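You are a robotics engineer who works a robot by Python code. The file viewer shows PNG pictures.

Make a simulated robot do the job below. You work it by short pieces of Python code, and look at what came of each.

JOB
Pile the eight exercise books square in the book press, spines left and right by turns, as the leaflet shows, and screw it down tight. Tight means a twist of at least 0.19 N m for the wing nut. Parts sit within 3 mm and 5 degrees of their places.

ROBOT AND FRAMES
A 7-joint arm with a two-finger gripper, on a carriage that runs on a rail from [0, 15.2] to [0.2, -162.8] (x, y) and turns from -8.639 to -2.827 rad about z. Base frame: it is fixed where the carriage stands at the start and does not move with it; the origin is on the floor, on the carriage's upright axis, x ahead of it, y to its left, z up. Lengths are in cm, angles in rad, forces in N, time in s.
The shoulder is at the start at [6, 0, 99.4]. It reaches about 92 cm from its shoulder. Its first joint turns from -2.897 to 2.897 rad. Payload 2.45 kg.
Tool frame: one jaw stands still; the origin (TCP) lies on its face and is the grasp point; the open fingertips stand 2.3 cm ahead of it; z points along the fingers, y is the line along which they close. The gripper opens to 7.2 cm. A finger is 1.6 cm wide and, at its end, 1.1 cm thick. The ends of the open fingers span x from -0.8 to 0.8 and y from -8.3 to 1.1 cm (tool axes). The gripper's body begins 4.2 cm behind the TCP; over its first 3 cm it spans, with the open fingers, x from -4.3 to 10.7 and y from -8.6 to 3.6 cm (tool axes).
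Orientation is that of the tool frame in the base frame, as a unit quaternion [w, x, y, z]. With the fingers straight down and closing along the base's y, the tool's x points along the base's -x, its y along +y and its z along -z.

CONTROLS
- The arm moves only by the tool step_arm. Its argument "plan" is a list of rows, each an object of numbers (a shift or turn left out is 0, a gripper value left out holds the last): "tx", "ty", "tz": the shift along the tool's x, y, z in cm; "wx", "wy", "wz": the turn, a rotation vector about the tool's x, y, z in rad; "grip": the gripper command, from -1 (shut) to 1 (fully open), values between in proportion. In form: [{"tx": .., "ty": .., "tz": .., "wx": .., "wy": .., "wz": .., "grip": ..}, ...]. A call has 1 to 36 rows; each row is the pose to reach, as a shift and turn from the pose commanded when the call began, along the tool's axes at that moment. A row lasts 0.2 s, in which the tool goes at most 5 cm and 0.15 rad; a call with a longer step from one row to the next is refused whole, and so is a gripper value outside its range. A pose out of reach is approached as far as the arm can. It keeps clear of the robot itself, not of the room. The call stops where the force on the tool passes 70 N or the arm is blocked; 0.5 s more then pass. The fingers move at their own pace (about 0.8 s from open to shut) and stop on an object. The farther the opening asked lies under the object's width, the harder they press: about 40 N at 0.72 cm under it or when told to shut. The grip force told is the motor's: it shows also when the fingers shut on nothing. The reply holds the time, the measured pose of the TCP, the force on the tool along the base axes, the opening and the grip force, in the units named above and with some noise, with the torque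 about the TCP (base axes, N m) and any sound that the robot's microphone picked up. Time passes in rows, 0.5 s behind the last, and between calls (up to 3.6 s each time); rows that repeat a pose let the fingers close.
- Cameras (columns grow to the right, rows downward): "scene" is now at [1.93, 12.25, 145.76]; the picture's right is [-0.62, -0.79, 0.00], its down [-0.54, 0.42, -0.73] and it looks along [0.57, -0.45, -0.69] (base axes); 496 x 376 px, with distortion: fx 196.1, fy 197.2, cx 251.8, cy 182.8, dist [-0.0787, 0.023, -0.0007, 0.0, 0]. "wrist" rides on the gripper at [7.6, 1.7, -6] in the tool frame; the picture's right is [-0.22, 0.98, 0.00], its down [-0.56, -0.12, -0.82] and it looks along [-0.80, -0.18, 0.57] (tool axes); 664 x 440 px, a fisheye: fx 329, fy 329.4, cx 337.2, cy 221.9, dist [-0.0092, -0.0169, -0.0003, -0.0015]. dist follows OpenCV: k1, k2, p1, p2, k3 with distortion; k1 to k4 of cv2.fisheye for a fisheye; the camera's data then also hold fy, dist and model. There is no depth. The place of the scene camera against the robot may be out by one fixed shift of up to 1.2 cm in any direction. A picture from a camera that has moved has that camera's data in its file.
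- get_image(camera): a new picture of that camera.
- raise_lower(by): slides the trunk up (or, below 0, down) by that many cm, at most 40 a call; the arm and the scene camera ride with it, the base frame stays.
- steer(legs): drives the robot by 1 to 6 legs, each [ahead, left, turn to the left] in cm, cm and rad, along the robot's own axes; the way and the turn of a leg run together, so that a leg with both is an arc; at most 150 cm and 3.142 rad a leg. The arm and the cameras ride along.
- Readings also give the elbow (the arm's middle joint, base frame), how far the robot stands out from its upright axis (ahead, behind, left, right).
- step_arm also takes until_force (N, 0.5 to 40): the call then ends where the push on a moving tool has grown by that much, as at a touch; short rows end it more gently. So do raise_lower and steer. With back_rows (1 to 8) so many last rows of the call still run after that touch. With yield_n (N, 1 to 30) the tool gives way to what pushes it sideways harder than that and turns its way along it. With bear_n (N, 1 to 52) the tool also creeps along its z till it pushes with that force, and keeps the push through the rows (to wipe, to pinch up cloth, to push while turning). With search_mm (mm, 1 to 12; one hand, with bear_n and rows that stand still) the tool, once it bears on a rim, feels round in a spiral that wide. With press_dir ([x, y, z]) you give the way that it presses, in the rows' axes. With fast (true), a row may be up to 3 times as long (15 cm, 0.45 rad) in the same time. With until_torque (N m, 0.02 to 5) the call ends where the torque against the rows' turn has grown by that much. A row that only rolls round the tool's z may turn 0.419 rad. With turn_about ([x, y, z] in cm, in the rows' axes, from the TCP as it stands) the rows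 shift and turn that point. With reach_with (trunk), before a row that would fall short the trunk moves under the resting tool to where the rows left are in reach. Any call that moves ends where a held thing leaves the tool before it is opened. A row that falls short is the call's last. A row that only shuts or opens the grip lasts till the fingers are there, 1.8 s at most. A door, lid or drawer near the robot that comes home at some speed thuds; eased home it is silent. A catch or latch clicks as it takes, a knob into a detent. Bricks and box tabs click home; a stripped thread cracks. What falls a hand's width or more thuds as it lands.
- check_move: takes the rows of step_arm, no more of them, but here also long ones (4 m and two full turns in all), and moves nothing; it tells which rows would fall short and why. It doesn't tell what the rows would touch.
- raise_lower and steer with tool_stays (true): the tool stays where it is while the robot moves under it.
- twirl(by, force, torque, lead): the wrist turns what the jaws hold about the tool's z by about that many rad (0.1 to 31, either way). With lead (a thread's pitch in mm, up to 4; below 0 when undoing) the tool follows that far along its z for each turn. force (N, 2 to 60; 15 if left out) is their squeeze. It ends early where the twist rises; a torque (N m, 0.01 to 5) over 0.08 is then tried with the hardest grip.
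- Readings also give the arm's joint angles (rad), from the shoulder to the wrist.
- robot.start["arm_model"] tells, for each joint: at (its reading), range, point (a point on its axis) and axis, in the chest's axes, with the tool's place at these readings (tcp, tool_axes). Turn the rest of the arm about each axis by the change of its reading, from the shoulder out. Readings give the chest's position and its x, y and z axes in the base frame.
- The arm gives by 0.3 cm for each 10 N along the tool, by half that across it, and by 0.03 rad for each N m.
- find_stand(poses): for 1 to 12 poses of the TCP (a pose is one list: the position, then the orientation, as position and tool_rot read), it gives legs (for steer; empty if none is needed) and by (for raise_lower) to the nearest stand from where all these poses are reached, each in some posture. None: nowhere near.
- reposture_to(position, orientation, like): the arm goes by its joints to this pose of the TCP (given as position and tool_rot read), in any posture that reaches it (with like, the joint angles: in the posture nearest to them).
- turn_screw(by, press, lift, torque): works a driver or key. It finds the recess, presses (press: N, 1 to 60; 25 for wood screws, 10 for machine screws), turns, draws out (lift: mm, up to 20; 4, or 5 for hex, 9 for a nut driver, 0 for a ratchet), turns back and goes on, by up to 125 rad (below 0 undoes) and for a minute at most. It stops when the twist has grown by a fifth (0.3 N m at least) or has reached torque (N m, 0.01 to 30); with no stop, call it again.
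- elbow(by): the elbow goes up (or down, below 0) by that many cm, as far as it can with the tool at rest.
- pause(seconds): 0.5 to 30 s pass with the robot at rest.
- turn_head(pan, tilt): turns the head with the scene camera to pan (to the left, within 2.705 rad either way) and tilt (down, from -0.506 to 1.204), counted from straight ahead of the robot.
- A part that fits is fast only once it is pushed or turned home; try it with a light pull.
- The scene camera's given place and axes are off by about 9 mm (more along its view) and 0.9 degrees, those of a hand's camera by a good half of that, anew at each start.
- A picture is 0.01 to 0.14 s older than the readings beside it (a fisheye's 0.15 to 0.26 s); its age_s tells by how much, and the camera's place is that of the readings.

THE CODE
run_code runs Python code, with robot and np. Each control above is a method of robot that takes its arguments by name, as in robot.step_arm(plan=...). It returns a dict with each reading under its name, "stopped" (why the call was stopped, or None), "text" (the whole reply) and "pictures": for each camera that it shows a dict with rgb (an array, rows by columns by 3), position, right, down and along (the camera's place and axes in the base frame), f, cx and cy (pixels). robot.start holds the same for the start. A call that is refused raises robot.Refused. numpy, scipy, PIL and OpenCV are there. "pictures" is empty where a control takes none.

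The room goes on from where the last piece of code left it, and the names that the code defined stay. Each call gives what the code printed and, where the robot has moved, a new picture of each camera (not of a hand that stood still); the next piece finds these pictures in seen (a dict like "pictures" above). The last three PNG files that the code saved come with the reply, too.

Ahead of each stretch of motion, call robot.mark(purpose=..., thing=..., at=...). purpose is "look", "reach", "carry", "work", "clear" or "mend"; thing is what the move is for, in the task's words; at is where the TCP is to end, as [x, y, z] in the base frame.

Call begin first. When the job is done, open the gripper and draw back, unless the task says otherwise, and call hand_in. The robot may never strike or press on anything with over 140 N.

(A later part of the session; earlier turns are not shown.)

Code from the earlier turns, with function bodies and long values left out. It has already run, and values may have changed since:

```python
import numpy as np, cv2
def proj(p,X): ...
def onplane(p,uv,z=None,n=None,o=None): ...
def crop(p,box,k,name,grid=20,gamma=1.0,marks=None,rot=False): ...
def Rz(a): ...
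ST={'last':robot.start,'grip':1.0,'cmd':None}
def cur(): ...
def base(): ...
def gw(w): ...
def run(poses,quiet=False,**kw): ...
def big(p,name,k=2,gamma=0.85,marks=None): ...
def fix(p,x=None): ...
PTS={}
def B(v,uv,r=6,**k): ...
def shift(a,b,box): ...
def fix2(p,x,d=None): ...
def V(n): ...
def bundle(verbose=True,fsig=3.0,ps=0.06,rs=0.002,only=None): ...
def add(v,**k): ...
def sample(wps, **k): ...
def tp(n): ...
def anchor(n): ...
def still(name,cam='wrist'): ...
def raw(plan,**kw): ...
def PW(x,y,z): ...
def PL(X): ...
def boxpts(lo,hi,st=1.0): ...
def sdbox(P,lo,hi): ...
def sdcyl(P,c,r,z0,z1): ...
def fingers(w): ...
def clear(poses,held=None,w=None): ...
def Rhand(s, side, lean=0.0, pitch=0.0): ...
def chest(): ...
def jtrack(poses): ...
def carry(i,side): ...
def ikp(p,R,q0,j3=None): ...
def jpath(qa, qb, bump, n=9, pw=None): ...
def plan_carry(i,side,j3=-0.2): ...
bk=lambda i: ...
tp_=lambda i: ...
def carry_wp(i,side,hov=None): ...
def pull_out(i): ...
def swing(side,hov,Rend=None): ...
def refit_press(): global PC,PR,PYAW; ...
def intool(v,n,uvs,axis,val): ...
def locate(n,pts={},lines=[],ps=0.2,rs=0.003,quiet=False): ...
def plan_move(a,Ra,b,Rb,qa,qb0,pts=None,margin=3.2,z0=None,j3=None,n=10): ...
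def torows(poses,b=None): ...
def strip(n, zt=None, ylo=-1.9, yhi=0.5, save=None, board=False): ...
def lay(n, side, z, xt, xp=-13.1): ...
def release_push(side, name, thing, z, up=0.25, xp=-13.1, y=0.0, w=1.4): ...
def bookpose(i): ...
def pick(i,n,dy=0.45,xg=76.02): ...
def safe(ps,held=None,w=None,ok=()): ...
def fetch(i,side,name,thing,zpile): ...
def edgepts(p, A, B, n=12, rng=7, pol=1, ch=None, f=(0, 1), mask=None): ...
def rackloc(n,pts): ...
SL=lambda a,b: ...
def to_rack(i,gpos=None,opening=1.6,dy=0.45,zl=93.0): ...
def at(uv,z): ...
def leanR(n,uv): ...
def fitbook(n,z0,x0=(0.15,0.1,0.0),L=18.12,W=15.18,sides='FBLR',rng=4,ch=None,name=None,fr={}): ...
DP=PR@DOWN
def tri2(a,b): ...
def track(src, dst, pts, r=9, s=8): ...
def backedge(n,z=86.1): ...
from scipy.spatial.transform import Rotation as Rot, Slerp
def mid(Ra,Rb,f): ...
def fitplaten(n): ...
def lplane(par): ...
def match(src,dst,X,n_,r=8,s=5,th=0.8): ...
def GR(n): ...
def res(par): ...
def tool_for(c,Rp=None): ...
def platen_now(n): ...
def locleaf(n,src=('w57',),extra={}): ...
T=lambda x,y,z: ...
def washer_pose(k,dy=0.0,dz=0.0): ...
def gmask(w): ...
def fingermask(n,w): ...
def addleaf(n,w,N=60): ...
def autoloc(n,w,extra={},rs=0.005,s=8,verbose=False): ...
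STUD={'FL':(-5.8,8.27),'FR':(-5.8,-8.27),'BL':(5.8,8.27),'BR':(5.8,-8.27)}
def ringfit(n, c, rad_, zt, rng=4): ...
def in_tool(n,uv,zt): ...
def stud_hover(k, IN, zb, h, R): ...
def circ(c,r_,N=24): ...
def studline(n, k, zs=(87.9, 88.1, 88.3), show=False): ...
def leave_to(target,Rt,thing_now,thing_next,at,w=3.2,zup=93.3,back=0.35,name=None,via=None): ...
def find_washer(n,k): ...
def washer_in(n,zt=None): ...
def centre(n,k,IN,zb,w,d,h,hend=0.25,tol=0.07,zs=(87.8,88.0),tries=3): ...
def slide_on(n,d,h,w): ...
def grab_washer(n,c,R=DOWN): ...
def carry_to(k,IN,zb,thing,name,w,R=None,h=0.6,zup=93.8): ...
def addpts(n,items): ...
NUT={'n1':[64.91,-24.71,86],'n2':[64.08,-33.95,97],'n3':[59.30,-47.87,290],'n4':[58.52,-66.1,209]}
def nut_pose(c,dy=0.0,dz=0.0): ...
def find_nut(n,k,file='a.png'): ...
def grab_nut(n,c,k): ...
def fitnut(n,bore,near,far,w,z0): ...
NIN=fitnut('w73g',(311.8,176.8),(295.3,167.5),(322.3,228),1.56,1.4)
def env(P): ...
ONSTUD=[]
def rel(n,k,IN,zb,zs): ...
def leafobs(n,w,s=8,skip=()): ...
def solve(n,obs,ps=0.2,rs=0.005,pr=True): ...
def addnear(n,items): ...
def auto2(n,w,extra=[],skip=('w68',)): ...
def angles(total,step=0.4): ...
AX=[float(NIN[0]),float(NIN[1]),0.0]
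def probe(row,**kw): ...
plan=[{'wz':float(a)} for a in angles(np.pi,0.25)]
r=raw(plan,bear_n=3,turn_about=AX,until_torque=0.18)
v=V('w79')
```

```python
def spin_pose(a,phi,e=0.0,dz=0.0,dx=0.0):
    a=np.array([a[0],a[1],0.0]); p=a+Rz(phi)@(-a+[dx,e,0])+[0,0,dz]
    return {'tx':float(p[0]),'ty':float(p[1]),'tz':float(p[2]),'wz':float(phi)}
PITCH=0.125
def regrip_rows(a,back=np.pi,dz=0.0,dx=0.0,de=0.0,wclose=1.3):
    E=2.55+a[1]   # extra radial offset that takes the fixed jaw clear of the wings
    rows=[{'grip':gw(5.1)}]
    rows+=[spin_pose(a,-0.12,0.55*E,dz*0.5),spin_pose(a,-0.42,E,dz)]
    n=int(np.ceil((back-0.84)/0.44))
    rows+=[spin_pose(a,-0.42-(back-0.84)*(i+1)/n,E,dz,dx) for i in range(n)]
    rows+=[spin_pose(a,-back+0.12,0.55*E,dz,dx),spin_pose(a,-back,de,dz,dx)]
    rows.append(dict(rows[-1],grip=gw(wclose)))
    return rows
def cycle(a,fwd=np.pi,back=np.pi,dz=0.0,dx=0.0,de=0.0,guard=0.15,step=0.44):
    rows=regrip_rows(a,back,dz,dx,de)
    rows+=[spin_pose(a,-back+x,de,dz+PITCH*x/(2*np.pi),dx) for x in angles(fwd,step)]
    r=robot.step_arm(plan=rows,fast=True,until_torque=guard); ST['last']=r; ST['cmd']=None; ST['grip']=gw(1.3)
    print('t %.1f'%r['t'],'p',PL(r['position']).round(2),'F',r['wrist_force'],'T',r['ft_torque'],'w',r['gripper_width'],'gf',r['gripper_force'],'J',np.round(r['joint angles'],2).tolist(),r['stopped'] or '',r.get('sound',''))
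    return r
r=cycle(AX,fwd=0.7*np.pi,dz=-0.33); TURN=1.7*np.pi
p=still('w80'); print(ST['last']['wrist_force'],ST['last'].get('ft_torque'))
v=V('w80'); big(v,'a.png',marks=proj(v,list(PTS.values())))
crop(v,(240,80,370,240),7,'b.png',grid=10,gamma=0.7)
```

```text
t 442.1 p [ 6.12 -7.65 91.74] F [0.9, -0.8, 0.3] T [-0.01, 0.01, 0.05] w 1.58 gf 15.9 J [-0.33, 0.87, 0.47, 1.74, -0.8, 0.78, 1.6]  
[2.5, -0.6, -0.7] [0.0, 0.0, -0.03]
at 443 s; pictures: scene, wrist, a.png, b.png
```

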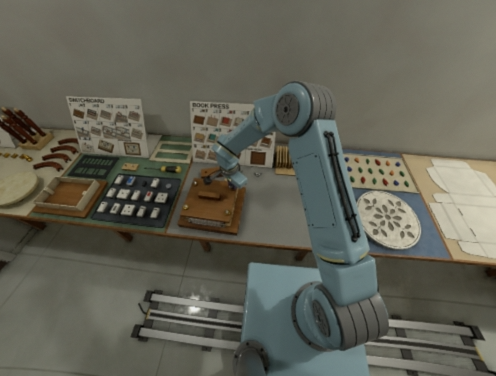

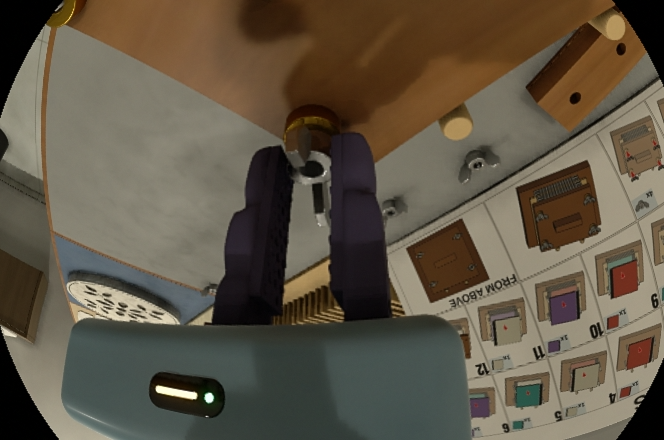

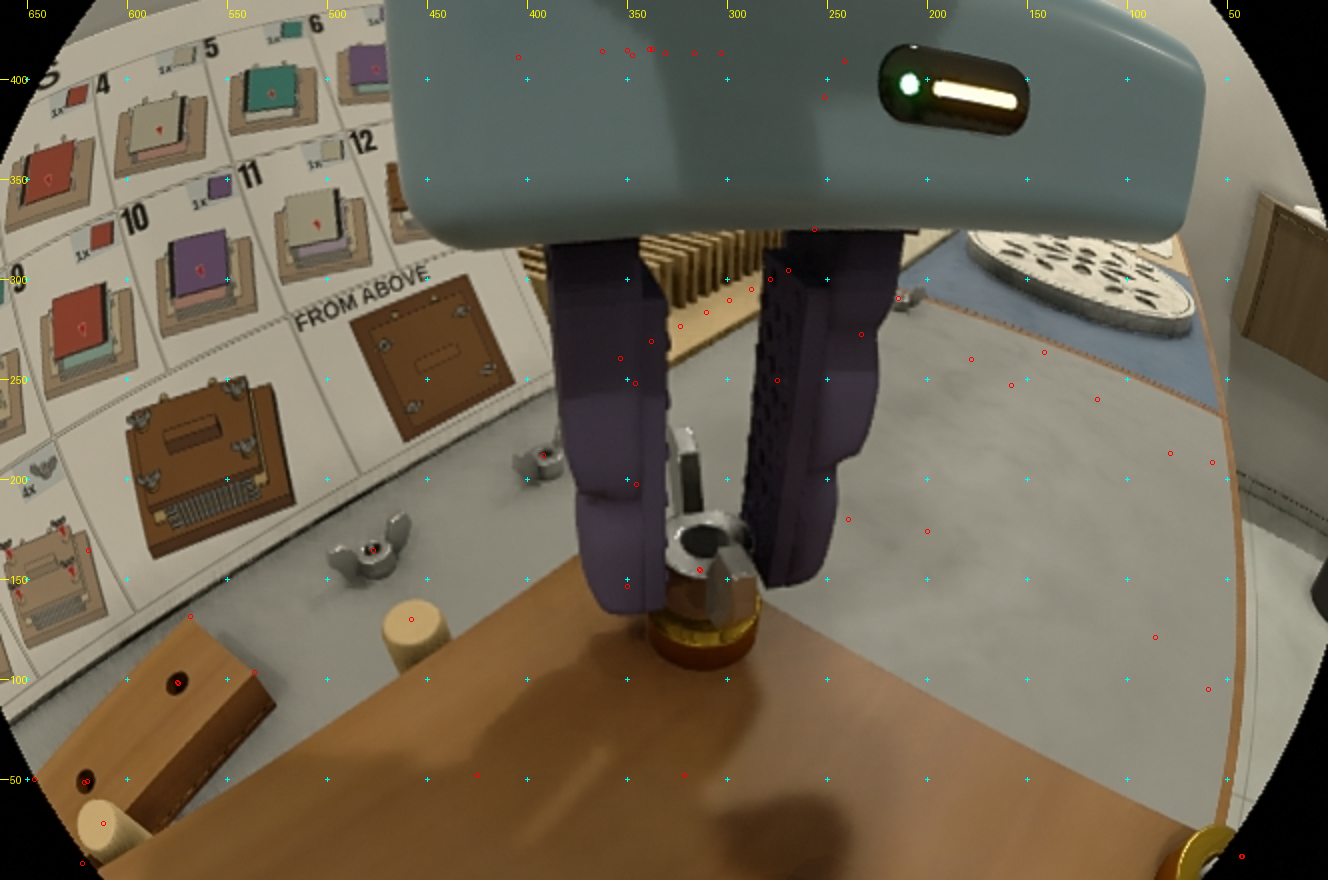

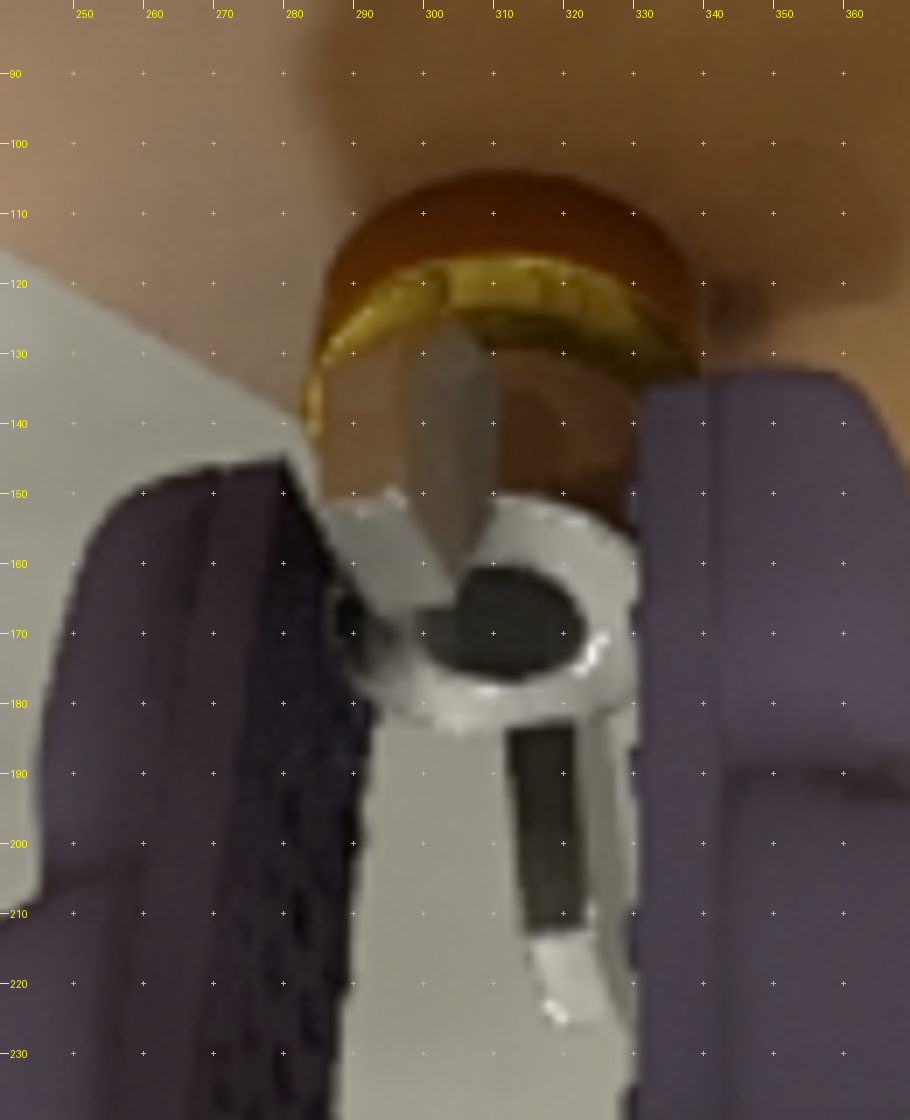

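```python
def gap(n,bore,rim_bot,rim_top,ax=-0.14):
    v=V(n); t,R=tp(n)
    P=R.T@(onplane(v,np.array(bore,float),n=R[:,0],o=t+R@[ax,0,0]).reshape(3)-t)
    out=[]
    for uv in (rim_bot,rim_top):
        Q=R.T@(onplane(v,np.array(uv,float),n=R[:,0],o=t+R@[ax+1.1*0.95,0,0]).reshape(3)-t); out.append(Q[2]-P[2])
    print(n,'hub top in tool',P.round(2),'to platen %.2f, to washer top %.2f'%tuple(out))
gap('w78',(311.8,176.8),(313,107.3),(312,117.7)); gap('w79',(311.8,176.8),(315,109.8),(314,121.5)); gap('w80',(311,168.5),(312,104),(311,115.3))
for i in range(4):
    r=cycle(AX); TURN+=np.pi
    if r['stopped']: break
p=still('w81'); print(ST['last']['wrist_force'],ST['last'].get('ft_torque'))
crop(V('w81'),(260,80,360,240),7,'b.png',grid=10,gamma=0.7)
```

```text
w78 hub top in tool [-0.14 -0.75  1.41] to platen 2.52, to washer top 1.88
w79 hub top in tool [-0.14 -0.75  1.41] to platen 2.34, to washer top 1.64
w80 hub top in tool [-0.14 -0.79  1.81] to platen 2.36, to washer top 1.64
t 448.2 p [ 6.17 -7.8  91.61] F [-1.8, -3.6, -0.9] T [-0.07, 0.05, 0.03] w 1.49 gf 12.4 J [-0.52, 0.83, 0.18, 1.74, -0.41, 0.7, 1.33]  
t 453.9 p [ 6.03 -7.49 91.39] F [-1.4, -3.5, 0.0] T [-0.03, -0.04, -0.01] w 1.49 gf 11.7 J [-0.58, 0.82, 0.09, 1.74, -0.3, 0.69, 1.25]  
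t 459.1 p [ 6.08 -7.53 91.39] F [1.6, -2.5, -0.4] T [-0.04, -0.01, 0.07] w 1.49 gf 11.9 J [-0.59, 0.82, 0.09, 1.74, -0.3, 0.68, 1.25]  
t 464.7 p [ 5.98 -7.48 91.43] F [-3.3, -0.7, 0.3] T [-0.02, 0.0, 0.0] w 1.49 gf 11.6 J [-0.58, 0.82, 0.09, 1.74, -0.3, 0.68, 1.25]  
[-2.8, -1.0, -0.2] [-0.03, 0.05, -0.03]
at 465 s; pictures: scene, wrist, b.png
```

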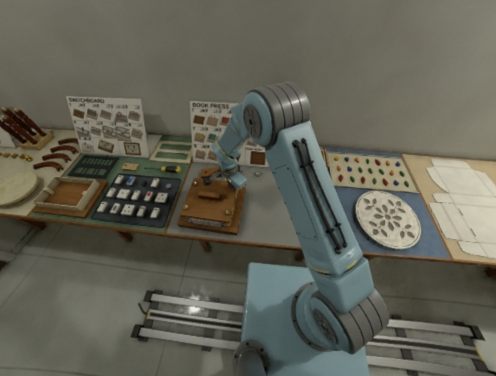

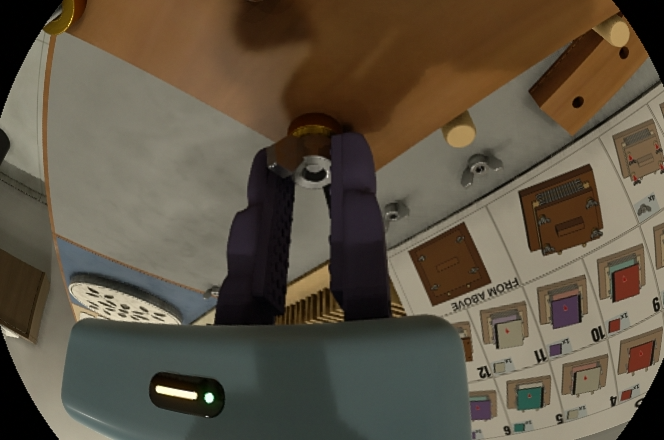

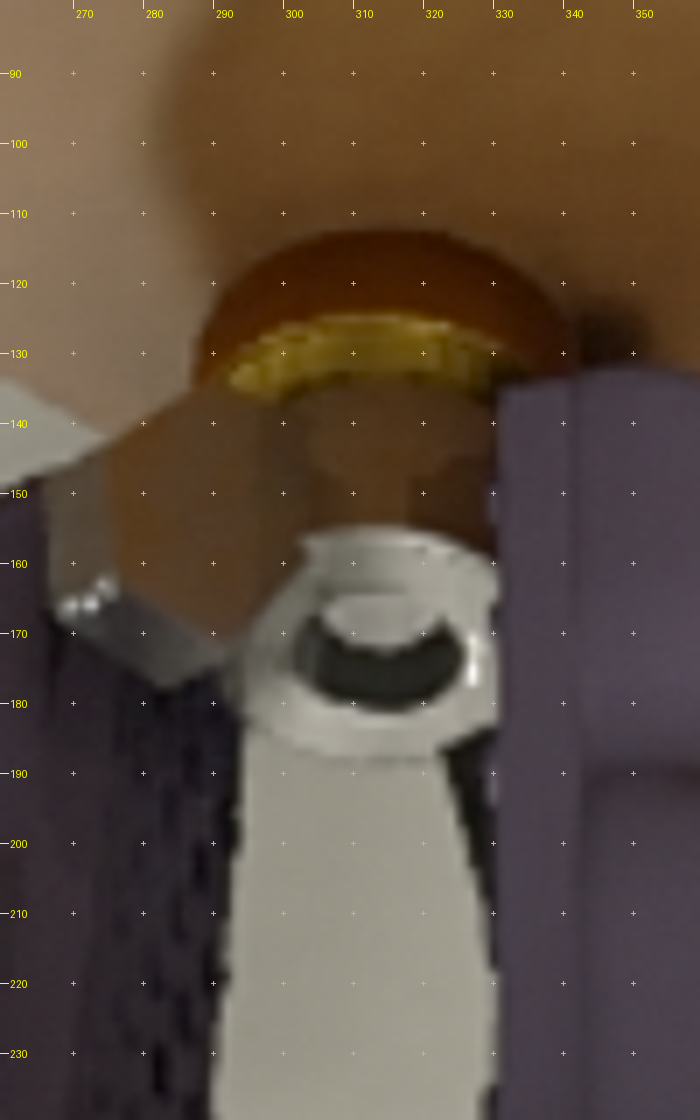

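```python
gap('w81',(313.7,173),(314,112.3),(313,124.2))
def wing_angle(n,uv,zt,a): 
    P=in_tool(n,uv,zt-1.0); return np.arctan2(P[1]-a[1],P[0]-a[0]),np.hypot(P[1]-a[1],P[0]-a[0])
print(wing_angle('w81',(279,170),1.6,(-0.14,-0.72)))
v=V('w81'); t,R=tp('w81')
S=R.T@(onplane(v,np.array([314.2,167.3]),n=R[:,0],o=t+R@[-0.14,0,0]).reshape(3)-t); print('stud top in tool',S)
auto2('w81',1.5,skip=('w68','w76')); t,R=tp('w81'); print(PL(t+R@[-0.14,-0.72,1.6]))
```

```text
w81 hub top in tool [-0.14 -0.69  1.57] to platen 2.03, to washer top 1.33
(np.float64(-0.43028419829600206), np.float64(1.4968891292142923))
stud top in tool [-0.14  -0.68   1.841]
w81 tool press [ 5.968 -7.608 91.399] shift [ 0.05 -0.08  0.01] [ 0.3 -0.7 -1.5] far n 14 rms 0.19 near []
[ 5.654 -8.275 89.8  ]
at 465 s; pictures: none, as the robot has not moved
```

```python
def regrip_rows(a,back=np.pi,dz=0.0,dx=0.0,de=0.0,wclose=1.3):
    E=2.55+a[1]
    rows=[{'grip':gw(5.1)}]
    rows+=[spin_pose(a,0.0,0.5*E,dz*0.5),spin_pose(a,-0.3,E,dz)]
    n=int(np.ceil((back-0.6)/0.445))
    rows+=[spin_pose(a,-0.3-(back-0.6)*(i+1)/n,E,dz,dx) for i in range(n)]
    rows+=[spin_pose(a,-back,0.5*E,dz,dx),spin_pose(a,-back,de,dz,dx)]
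    rows.append(dict(rows[-1],grip=gw(wclose)))
    return rows
AX=[-0.12,-0.75,0]
r=cycle(AX,fwd=np.pi+0.43,back=np.pi+0.43,dz=-0.08); TURN+=np.pi
for i in range(2):
    if r['stopped']: break
    r=cycle(AX); TURN+=np.pi
p=still('w82'); print(ST['last']['wrist_force'],ST['last'].get('ft_torque'))
crop(V('w82'),(260,80,360,240),7,'b.png',grid=10,gamma=0.7)
```

```text
t 470.9 p [ 5.99 -7.57 91.47] F [1.2, -0.6, 0.1] T [-0.02, 0.02, 0.07] w 1.62 gf 15.8 J [-0.68, 0.82, -0.05, 1.74, -0.11, 0.68, 1.08]  
t 476.2 p [ 6.01 -7.56 91.36] F [-2.3, -1.7, 0.3] T [-0.03, 0.03, 0.01] w 1.53 gf 11.6 J [-0.68, 0.82, -0.04, 1.74, -0.12, 0.68, 1.1]  
t 480.9 p [ 4.9  -8.2  91.42] F [0.8, -0.1, 0.3] T [0.01, 0.01, -0.03] w 1.53 gf 14.1 J [-0.38, 0.84, 0.4, 1.79, -0.7, 0.71, -0.26] stopped in row 17: the torque grew by the amount asked; the commanded pose is now the measured one 
[0.8, 0.4, 0.6] [0.01, -0.01, -0.04]
at 481 s; pictures: scene, wrist, b.png
```

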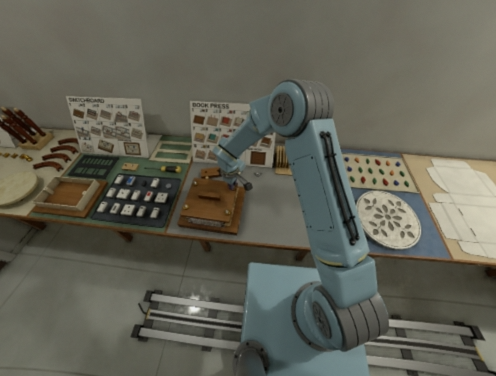

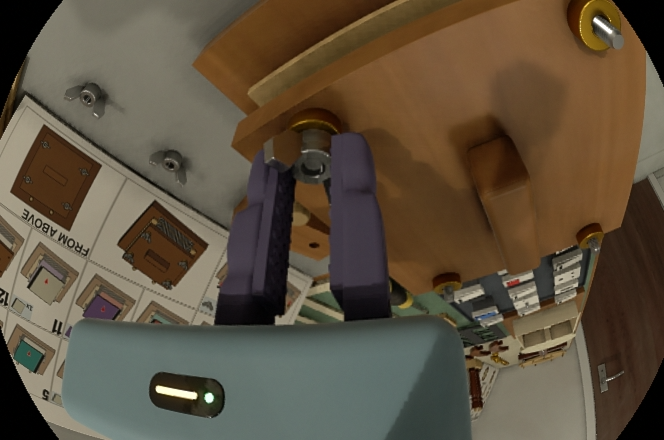

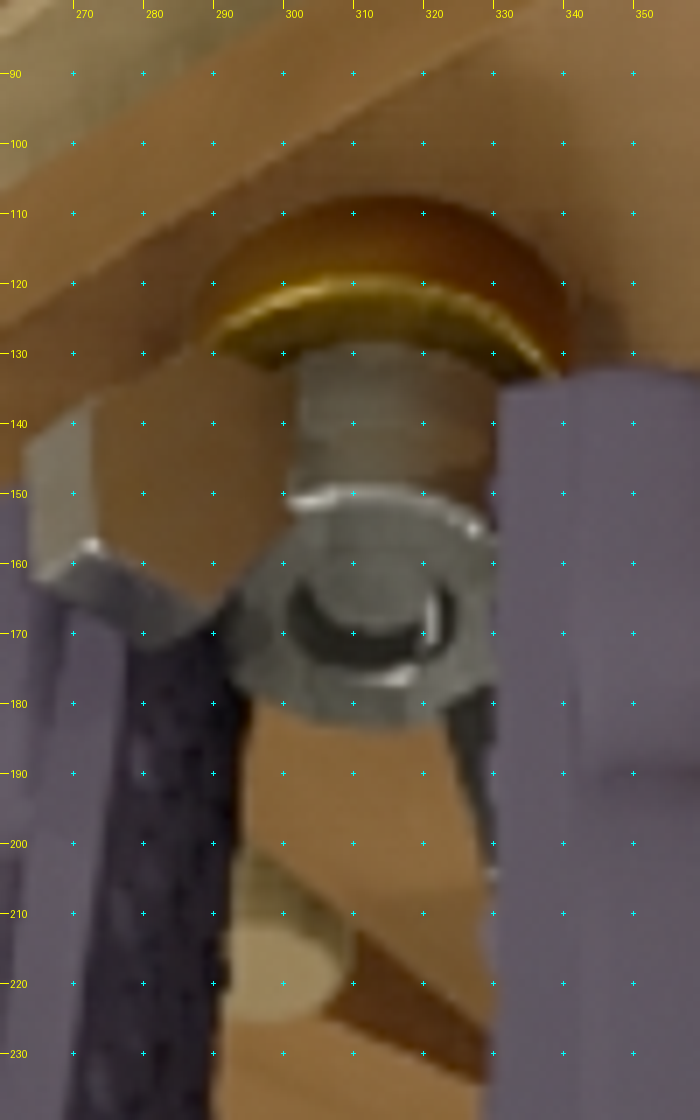

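```python
gap('w82',(312.5,166.6),(313,107.3),(312,119.0),ax=-0.1)
v=V('w82'); t,R=tp('w82')
S=R.T@(onplane(v,np.array([313.2,164.3]),n=R[:,0],o=t+R@[-0.1,0,0]).reshape(3)-t); print('stud top in tool',S)
auto2('w82',1.5,skip=('w68',)); t,R=tp('w82'); S=R.T@(PW(*STUD['BR'],89.36)-t); print('stud top by location',S.round(3))
print(wing_angle('w82',(276,165),1.85,(-0.1,-0.75)))
print(PL(t+R@in_tool('w82',(312.5,166.6),S[2]-0.15)), np.degrees(Rot.from_matrix(DP.T@R).as_rotvec()))
crop(v,(290,140,335,190),20,'a.png',grid=5,gamma=0.8)
```

```text
w82 hub top in tool [-0.1  -0.73  1.85] to platen 2.03, to washer top 1.31
stud top in tool [-0.1   -0.71   1.955]
w82 tool press [ 5.06  -8.25  91.329] shift [-0.16  0.06 -0.03] [ 5.2 -1.   0.4] far n 4 rms 0.46 near [[-0.2, -0.5], [-0.1, -0.2], [0.0, 0.0], [0.5, 1.4]]
stud top by location [-0.24  -0.692  1.971]
(np.float64(-0.5065577838465212), np.float64(1.4952669055680445))
[ 5.766 -8.436 89.509] [ -0.161  -0.395 -68.427]
at 481 s; pictures: a.png
```

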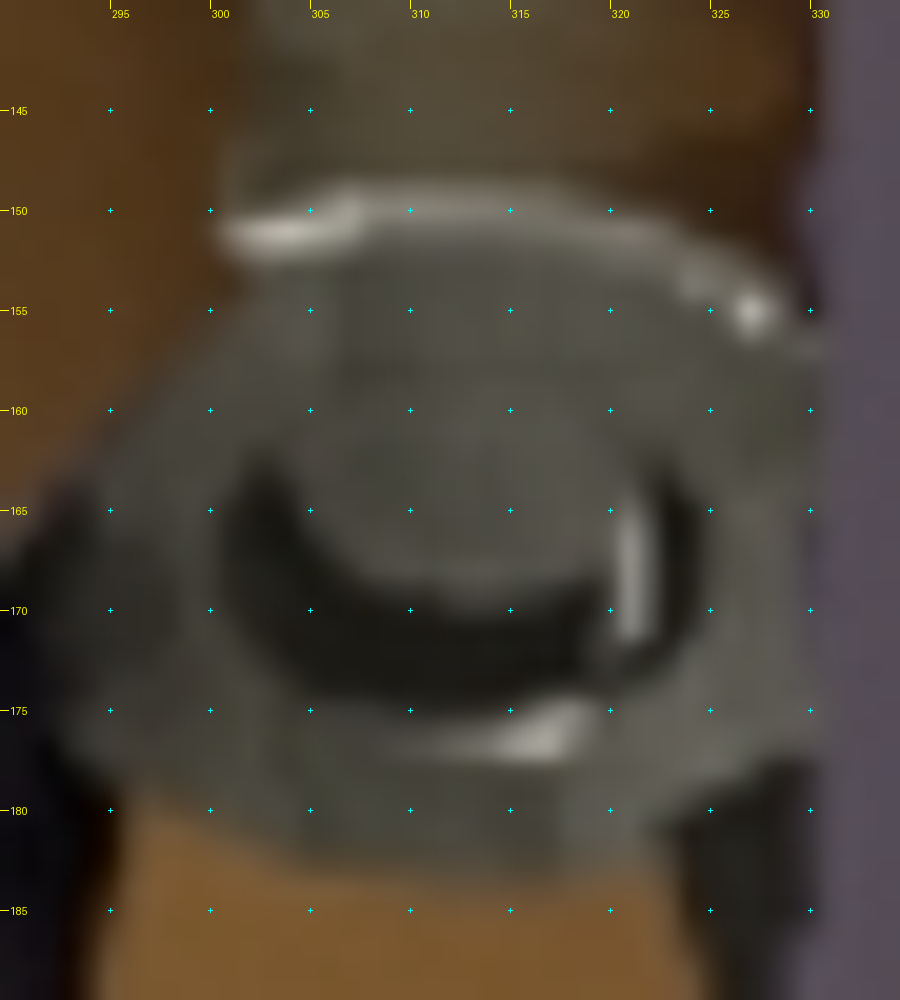

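```python
AX=[-0.14,-0.76,0]
def turn_on(a,fwd,guard=0.2,step=0.44,fast=True,feed=True):
    rows=[spin_pose(a,x,0,PITCH*x/(2*np.pi) if feed else 0) for x in angles(fwd,step)]
    r=robot.step_arm(plan=rows,until_torque=guard,**({'fast':True} if fast else {})); ST['last']=r; ST['cmd']=None
    print('t %.1f'%r['t'],'p',PL(r['position']).round(2),'F',r['wrist_force'],'T',r['ft_torque'],'w',r['gripper_width'],'gf',r['gripper_force'],'J',np.round(r['joint angles'],2).tolist(),r['stopped'] or '',r.get('sound',''))
    return r
r=turn_on(AX,np.radians(104))
for i in range(2):
    if r['stopped']: break
    r=cycle(AX,guard=0.2)
p=still('w83'); print(ST['last']['wrist_force'],ST['last'].get('ft_torque'))
crop(V('w83'),(260,90,360,200),10,'b.png',grid=5,gamma=0.7)
```

```text
t 482.3 p [ 4.88 -7.83 91.46] F [3.5, 2.4, -0.5] T [0.06, -0.01, 0.11] w 1.55 gf 15.5 J [-0.41, 0.83, 0.35, 1.78, -0.64, 0.7, -0.1] stopped in row 3: the torque grew by the amount asked; the commanded pose is now the measured one 
[3.0, 2.3, 0.3] [0.02, -0.02, 0.09]
at 483 s; pictures: scene, wrist, b.png
```

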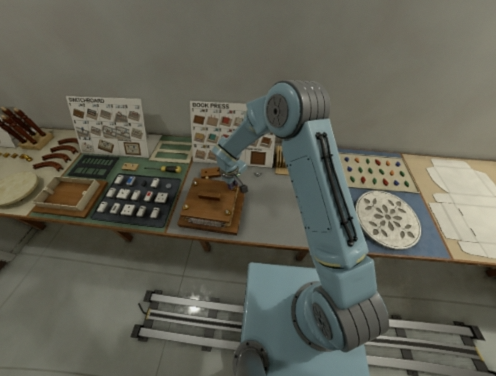

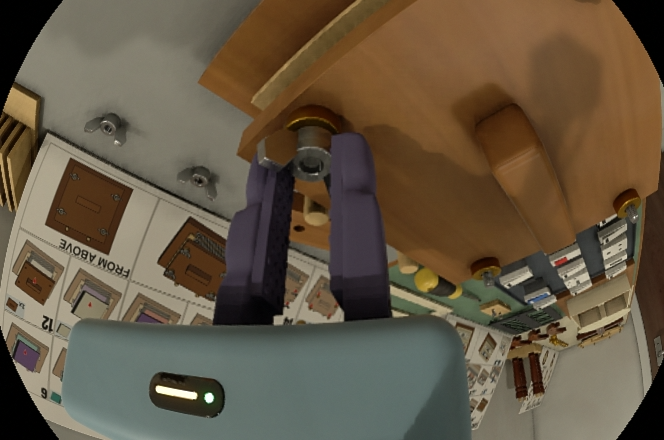

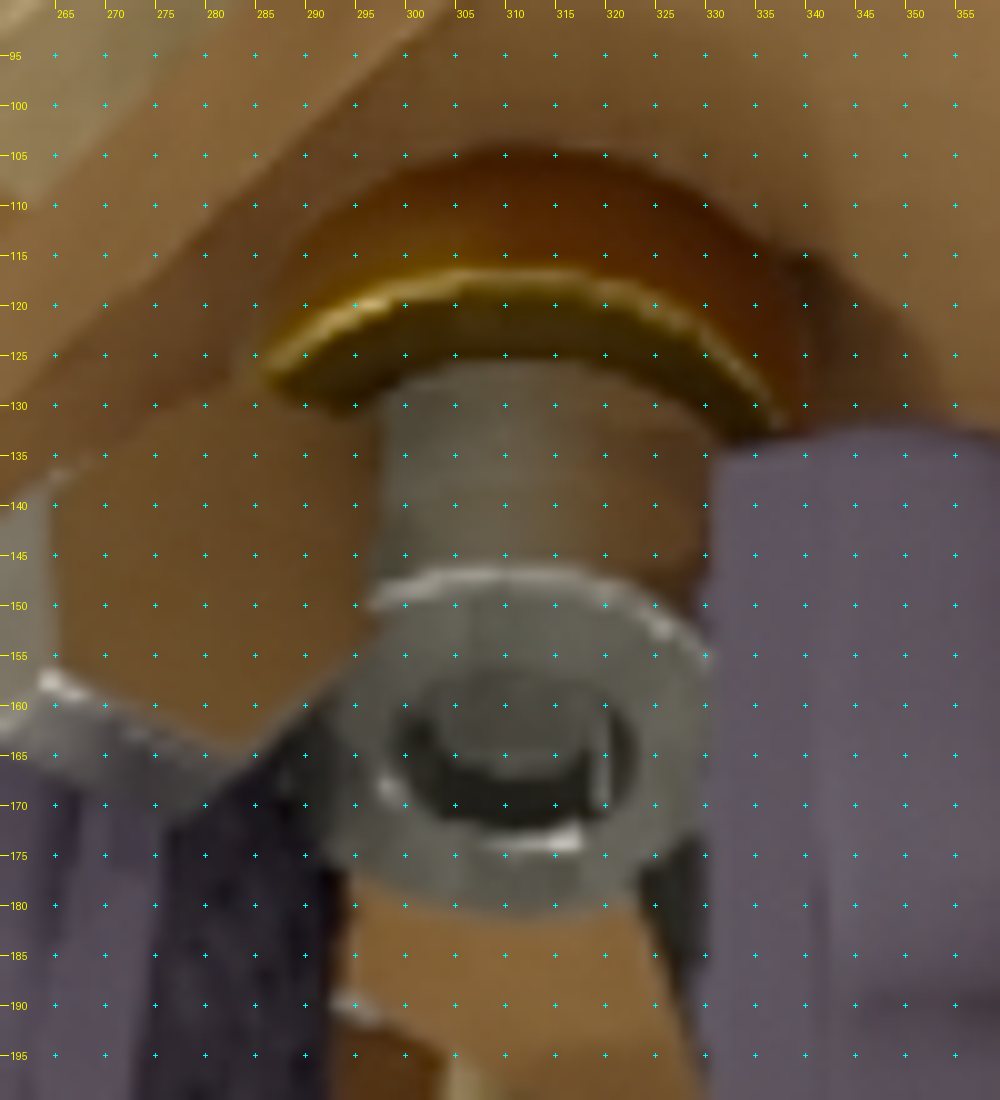

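```python
r=robot.get_image(camera='wrist'); print(r.keys()); print(r['text'][:600])
r=robot.pause(seconds=0.5); print(r['text'][:500])
```

```text
dict_keys(['stopped', 'text', 'taken', 'pictures'])
taken
t: 483.3
position: [47.41, -24.28, 91.46]
tool_rot: [0.004, -0.465, 0.885, 0.002]
wrist_force: [3.2, 1.7, 0.1]
mean force: [3.31, 2.28, -0.18]
ft_torque: [0.04, 0.0, 0.12]
gripper_width: 1.55
gripper_force: 16.3
joint angles: [-0.41, 0.829, 0.351, 1.784, -0.642, 0.7, -0.105]
elbow: [35.12, -42.19, 134.09]
trunk travel left (down, up): [-57.7, 1.3]
robot x, y, heading: [-0.39, -56.43, -0.001]
stands out: [55.2, 22.8, 92.5, 127.5]
chest position: [0.19, -56.23, 109.5]
chest axes: [[1.0, 0.0038, -0
at 483 s; pictures: scene, wrist
```

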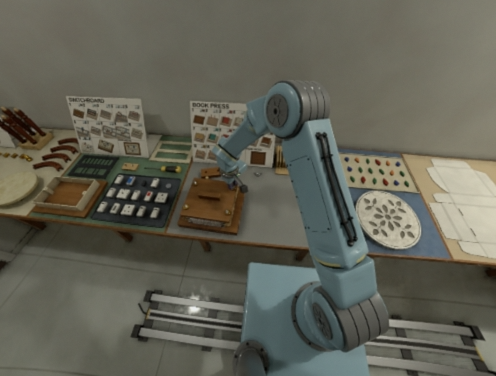

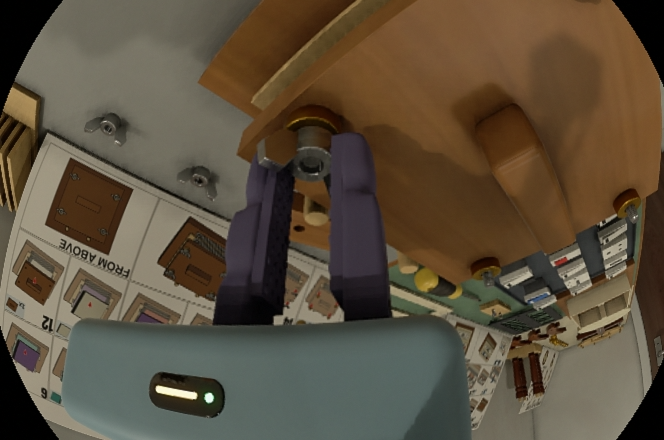

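```python
auto2('w83',1.55,skip=('w68',)); t,R=tp('w83'); v=V('w83')
print('stud top by location',(R.T@(PW(*STUD['BR'],89.36)-t)).round(3),'by pixel',in_tool('w83',(310.8,161.6),t[2]-89.36).round(3))
def axis_torque(r,a):
    q=r['tool_rot']; R=Rot.from_quat([q[1],q[2],q[3],q[0]]).as_matrix(); F=np.array(r.get('mean force',r['wrist_force']))
    return r['ft_torque'][2]-np.cross(R@np.array([a[0],a[1],0])/100,F)[2]
print(axis_torque(r,AX))
print(wing_angle('w83',(270,164),1.95,(-0.1,-0.78)))
big(v,'a.png',marks=proj(v,list(PTS.values())))
```

```text
w83 tool press [ 5.111 -7.952 91.482] shift [-0.01 -0.05  0.1 ] [-1.5  2.6  0.7] far n 13 rms 0.31 near [[-0.3, -0.5], [0.2, 0.3]]
stud top by location [-0.101 -0.754  2.121] by pixel [-0.111 -0.808  2.122]
0.09346420837043633
(np.float64(-0.6087522862710791), np.float64(1.5875384316156287))
at 483 s; pictures: a.png
```

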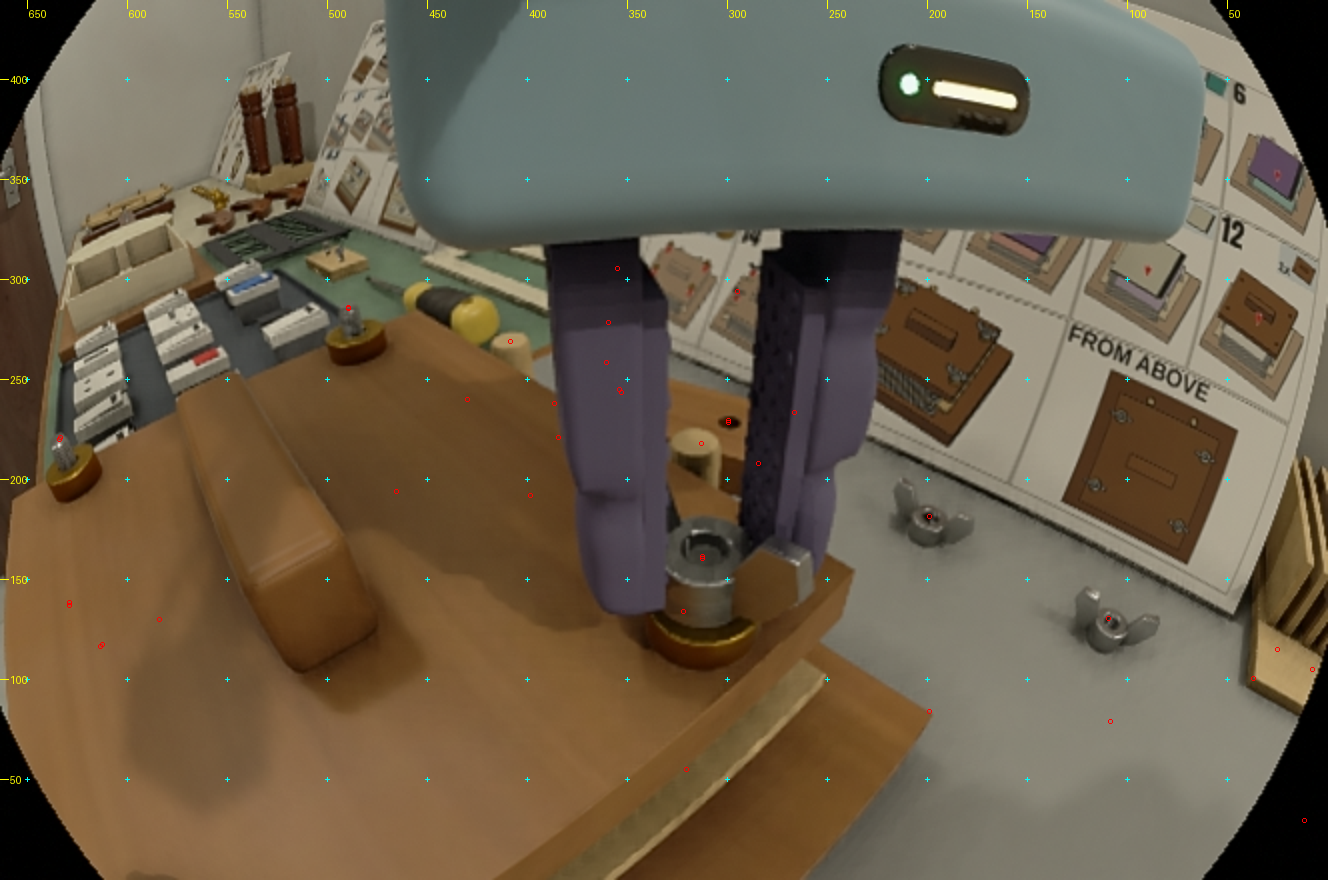

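```python
AX=[-0.11,-0.77,0]
def soft(rows,**kw):
    r=robot.step_arm(plan=rows,**kw); ST['last']=r; ST['cmd']=None
    for row in rows:
        if 'grip' in row: ST['grip']=row['grip']
    q=r['tool_rot']; R=Rot.from_quat([q[1],q[2],q[3],q[0]]).as_matrix(); th=np.arctan2((DP.T@R)[1,0],(DP.T@R)[0,0])
    print('t %.1f'%r['t'],'p',PL(r['position']).round(2),'th %.3f'%th,'F',r['wrist_force'],'T',r['ft_torque'],'axis %.3f'%axis_torque(r,AX),'w',r['gripper_width'],'gf',r['gripper_force'],r['stopped'] or '',[l for l in r['text'].split('\n') if 'sound' in l.lower() or 'hear' in l.lower()])
    return r
rows=[{'grip':gw(2.6)},spin_pose(AX,-0.1,0.35,0.15),spin_pose(AX,-0.22,0.35,0.5),spin_pose(AX,-0.22,0.0,0.5)]
rows+=[dict(rows[-1],grip=-1.0),dict(rows[-1])]
r=soft(rows)
for i in range(8):
    r=soft([spin_pose(AX,0.025),spin_pose(AX,0.05)])
    if axis_torque(r,AX)>0.2: break
p=still('w84'); print(ST['last']['wrist_force'],ST['last'].get('ft_torque'))
crop(V('w84'),(250,90,360,210),9,'b.png',grid=5,gamma=0.7)
```

```text
t 485.5 p [ 4.99 -8.12 90.93] th -1.225 F [3.0, -0.6, -0.6] T [-0.02, -0.05, -0.03] axis -0.030 w 1.45 gf 39.8  []
t 486.2 p [ 5.   -8.08 90.92] th -1.186 F [4.5, -2.2, -0.5] T [0.0, -0.03, 0.11] axis 0.117 w 1.45 gf 39.4  []
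t 486.8 p [ 4.97 -7.99 90.86] th -1.139 F [2.4, 0.2, 0.3] T [-0.02, 0.01, 0.28] axis 0.273 w 1.45 gf 39.8  []
[1.3, 1.1, -0.3] [0.01, 0.01, 0.32]
at 487 s; pictures: scene, wrist, b.png
```

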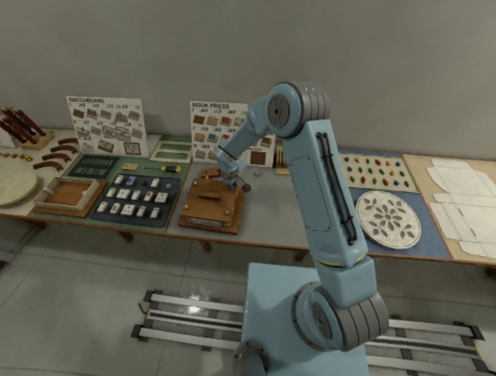

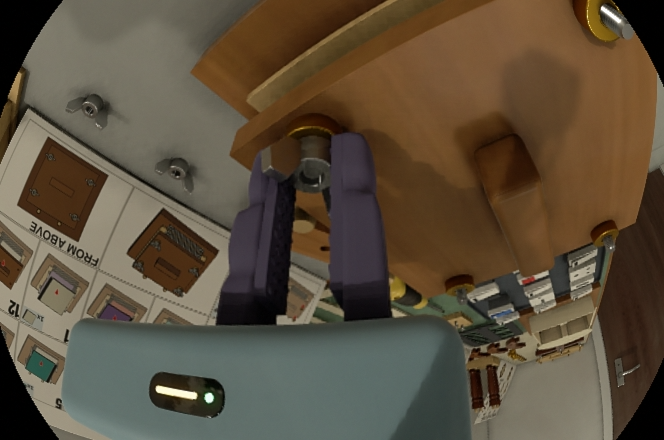

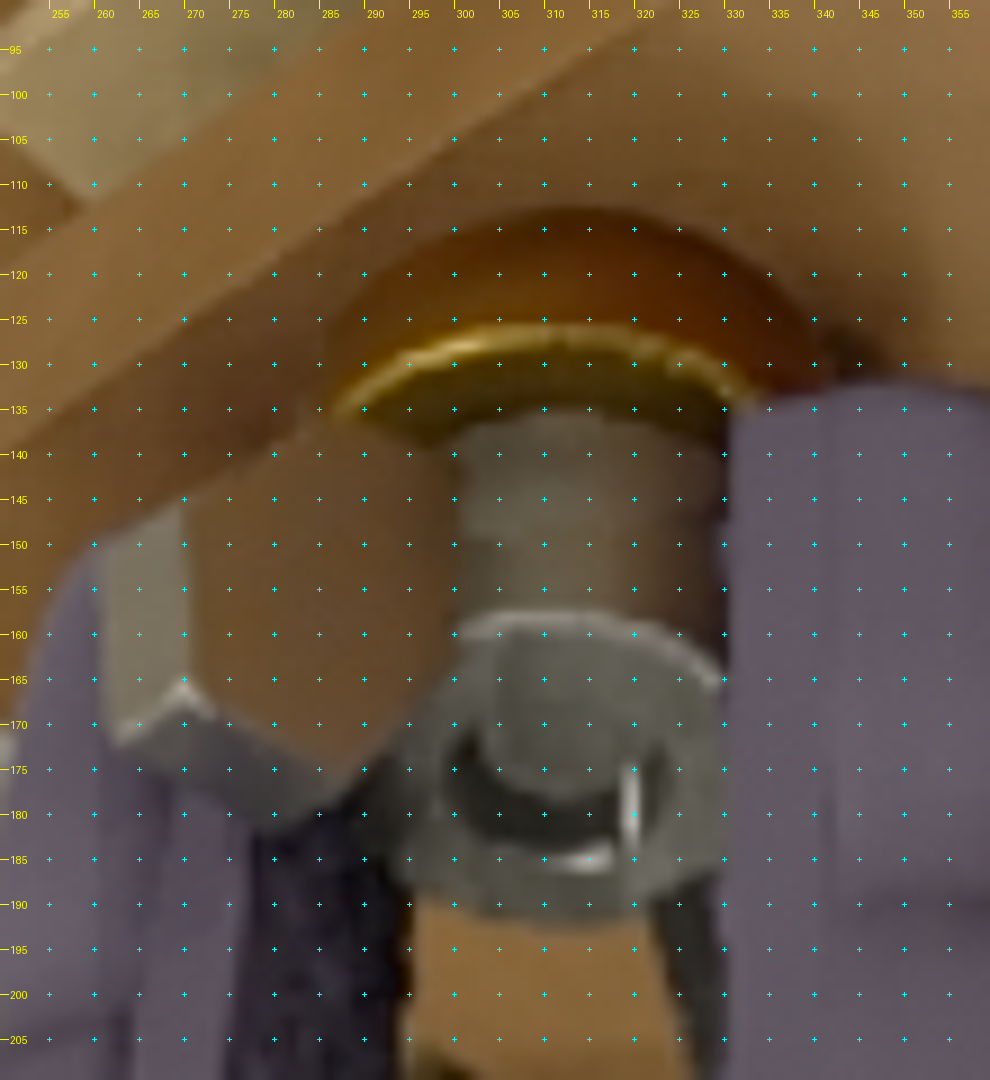

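```python
auto2('w84',1.45,skip=('w68',))
def wing_abs(n,uv,zt=90.5):
    X=PL(onplane(V(n),np.array(uv,float),z=zt).reshape(3)); return np.degrees(np.arctan2(X[1]+8.27,X[0]-5.8)).round(1),np.hypot(X[1]+8.27,X[0]-5.8).round(2)
print(wing_abs('w82',(272.5,157.5)),wing_abs('w83',(265,157.8)),wing_abs('w84',(270,166)))
print(ST['last'].keys())
t,R=tp('w84'); v=V('w84'); c=PW(*STUD['BR'],0)
M=np.vstack([circ(c+[0,0,89.36],0.29,12),circ(c+[0,0,89.49],0.78,24),circ(c+[0,0,88.42],0.78,24),circ(c+[0,0,88.25],1.1,28),circ(c+[0,0,87.55],1.1,28)])
crop(v,(275,105,350,200),11,'a.png',grid=5,gamma=0.7,marks=proj(v,M))
```

```text
w84 tool press [ 5.167 -8.095 90.795] shift [ 0.03 -0.09 -0.03] [ 5.2  0.  -0.8] far n 8 rms 0.58 near [[-0.4, -1.0], [-0.1, 0.0], [0.0, 0.1], [0.6, 0.8]]
(np.float64(-88.8), np.float64(1.96)) (np.float64(-89.9), np.float64(1.86)) (np.float64(-92.7), np.float64(1.99))
dict_keys(['stopped', 'text', 't', 'position', 'tool_rot', 'wrist_force', 'mean force', 'ft_torque', 'gripper_width', 'gripper_force', 'joint angles', 'elbow', 'trunk travel left (down, up)', 'robot x, y, heading', 'stands out', 'chest position', 'chest axes', 'head pan, tilt', 'pictures'])
at 487 s; pictures: a.png
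```

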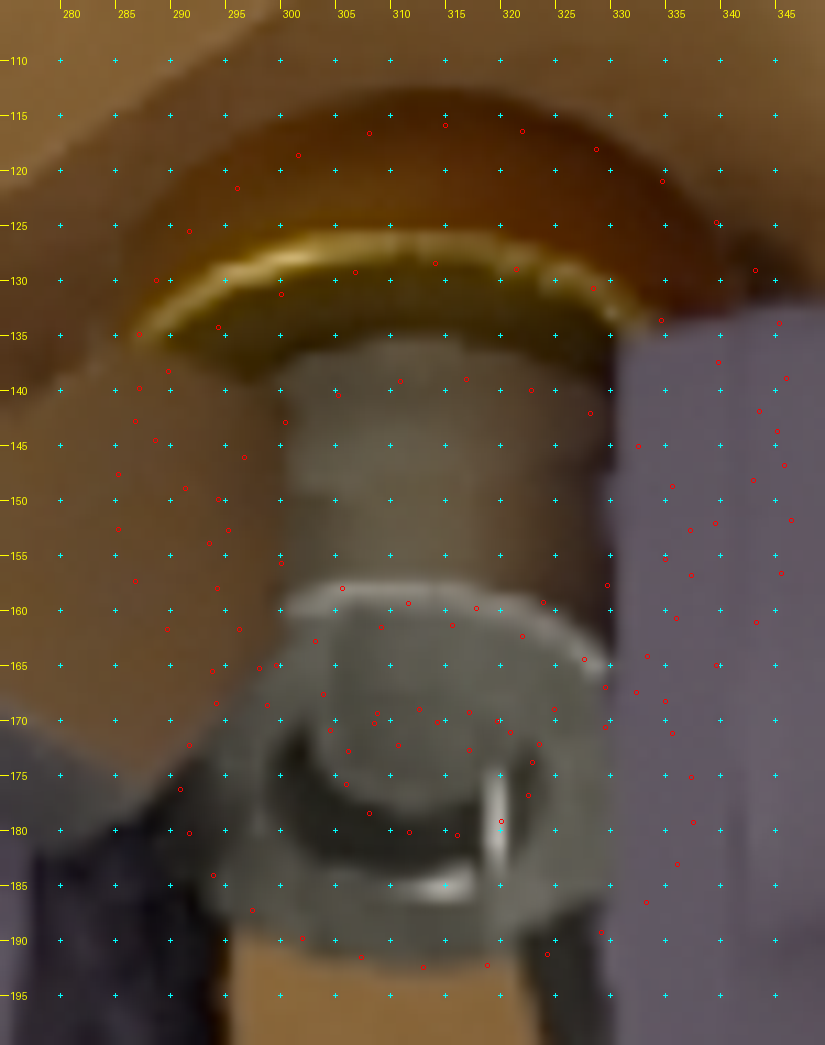

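```python
KNOWN=set(ST['last'].keys())|{'joints allow a turn about the tool\'s z of'}
def extra(r): return {k:r[k] for k in r if k not in KNOWN}
RT=lambda th:DP@Rz(th)
def theta(R): M=DP.T@R; return np.arctan2(M[1,0],M[0,0])
def to_nut(k,thing_now,thing_next,name,zup=94.0):
    ST['cmd']=None; b,Rb=base(); yv=Rb[:,1]; hp,Rn=nut_pose(NUT[k],0.6,4.2); t0,t1=theta(Rb),theta(Rn)
    robot.mark(purpose='clear',thing=thing_now,at=[b[0],b[1],zup])
    L=PL(hp); Lb=PL(b); f=0.45 if Lb[0]>0 and L[1]>-25 else 0.62
    m=b+(hp-b)*f; m[2]=zup+0.4
    wp=[(b+0.4*yv+[0,0,0.5],Rb,None,0.6),(np.r_[(b+0.4*yv)[:2],zup+0.3],Rb,None,2.0),(m,RT(t0+0.65*(t1-t0)),None,4.3),(hp+[0,0,2.5],Rn,None,4.0),(hp,Rn,None,1.5)]
    ps=sample(wp,w=0.25,ease=1); k0=[i for i,q in enumerate(ps) if q[0][2]>zup-0.8][0]
    safe(ps[max(k0-2,0):],None,2.9,ok=())
    rr=robot.check_move(plan=torows(ps[:36])); assert 'every row' in rr['text'],rr['text']
    r=robot.step_arm(plan=[{'grip':gw(2.9)}]); ST['last']=r; ST['grip']=gw(2.9); print(extra(r))
    robot.mark(purpose='reach',thing=thing_next,at=nut_pose(NUT[k])[0].tolist())
    r=run(ps,fast=True); print(extra(r)); return still(name)
ONSTUD[:]=['BR']
p=to_nut('n2','first wing nut','second wing nut','w85')
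big(p,'b.png',marks=proj(V('w85'),list(PTS.values())))
c=find_nut('w85','n2')
```

```text
16 rows; clearances {('fing', 'fitted'): (1.16, 2)}
{}
t: 490.6
position: [55.16, -28.73, 94.14]
tool_rot: [-0.005, 0.191, 0.982, 0.0]
wrist_force: [-0.2, -0.3, -0.2]
ft_torque: [-0.02, -0.01, -0.01]
gripper_width: 0.0
gripper_force: 31.0
joint angles: [-0.471, 0.819, 0.054, 1.611, -0.269, 0.836, 0.716]
elbow: [34.41, -41.57, 134.0]
joints allow a turn about the tool's z of: [4.189, -4.189]
trunk travel left (down, up): [-57.8, 1.2]
robot x, y, heading: [-0.38, -56.45, -0.003]
stands out: [61.3, 22.8, 92.5, 127.5]
chest position: [0.21, -56.24, 109.44]
chest axes: [[1.0, 0.0024, -0.0003], [-0.0024, 1.0, -0.0002], [0.0003, 0.0002, 1.0]]
head pan, tilt: [0.099, 0.951]
stopped in row 11: the held thing left the tool; the commanded pose is now the measured one
{'stopped in row 11': 'the held thing left the tool; the commanded pose is now the measured one'}
n2 seen at [ 64.1  -34.28  79.1 ] model [ 64.08 -33.95  79.1 ] (np.float64(342.61), np.float64(141.46))
at 491 s; pictures: scene, wrist, b.png, a.png
```

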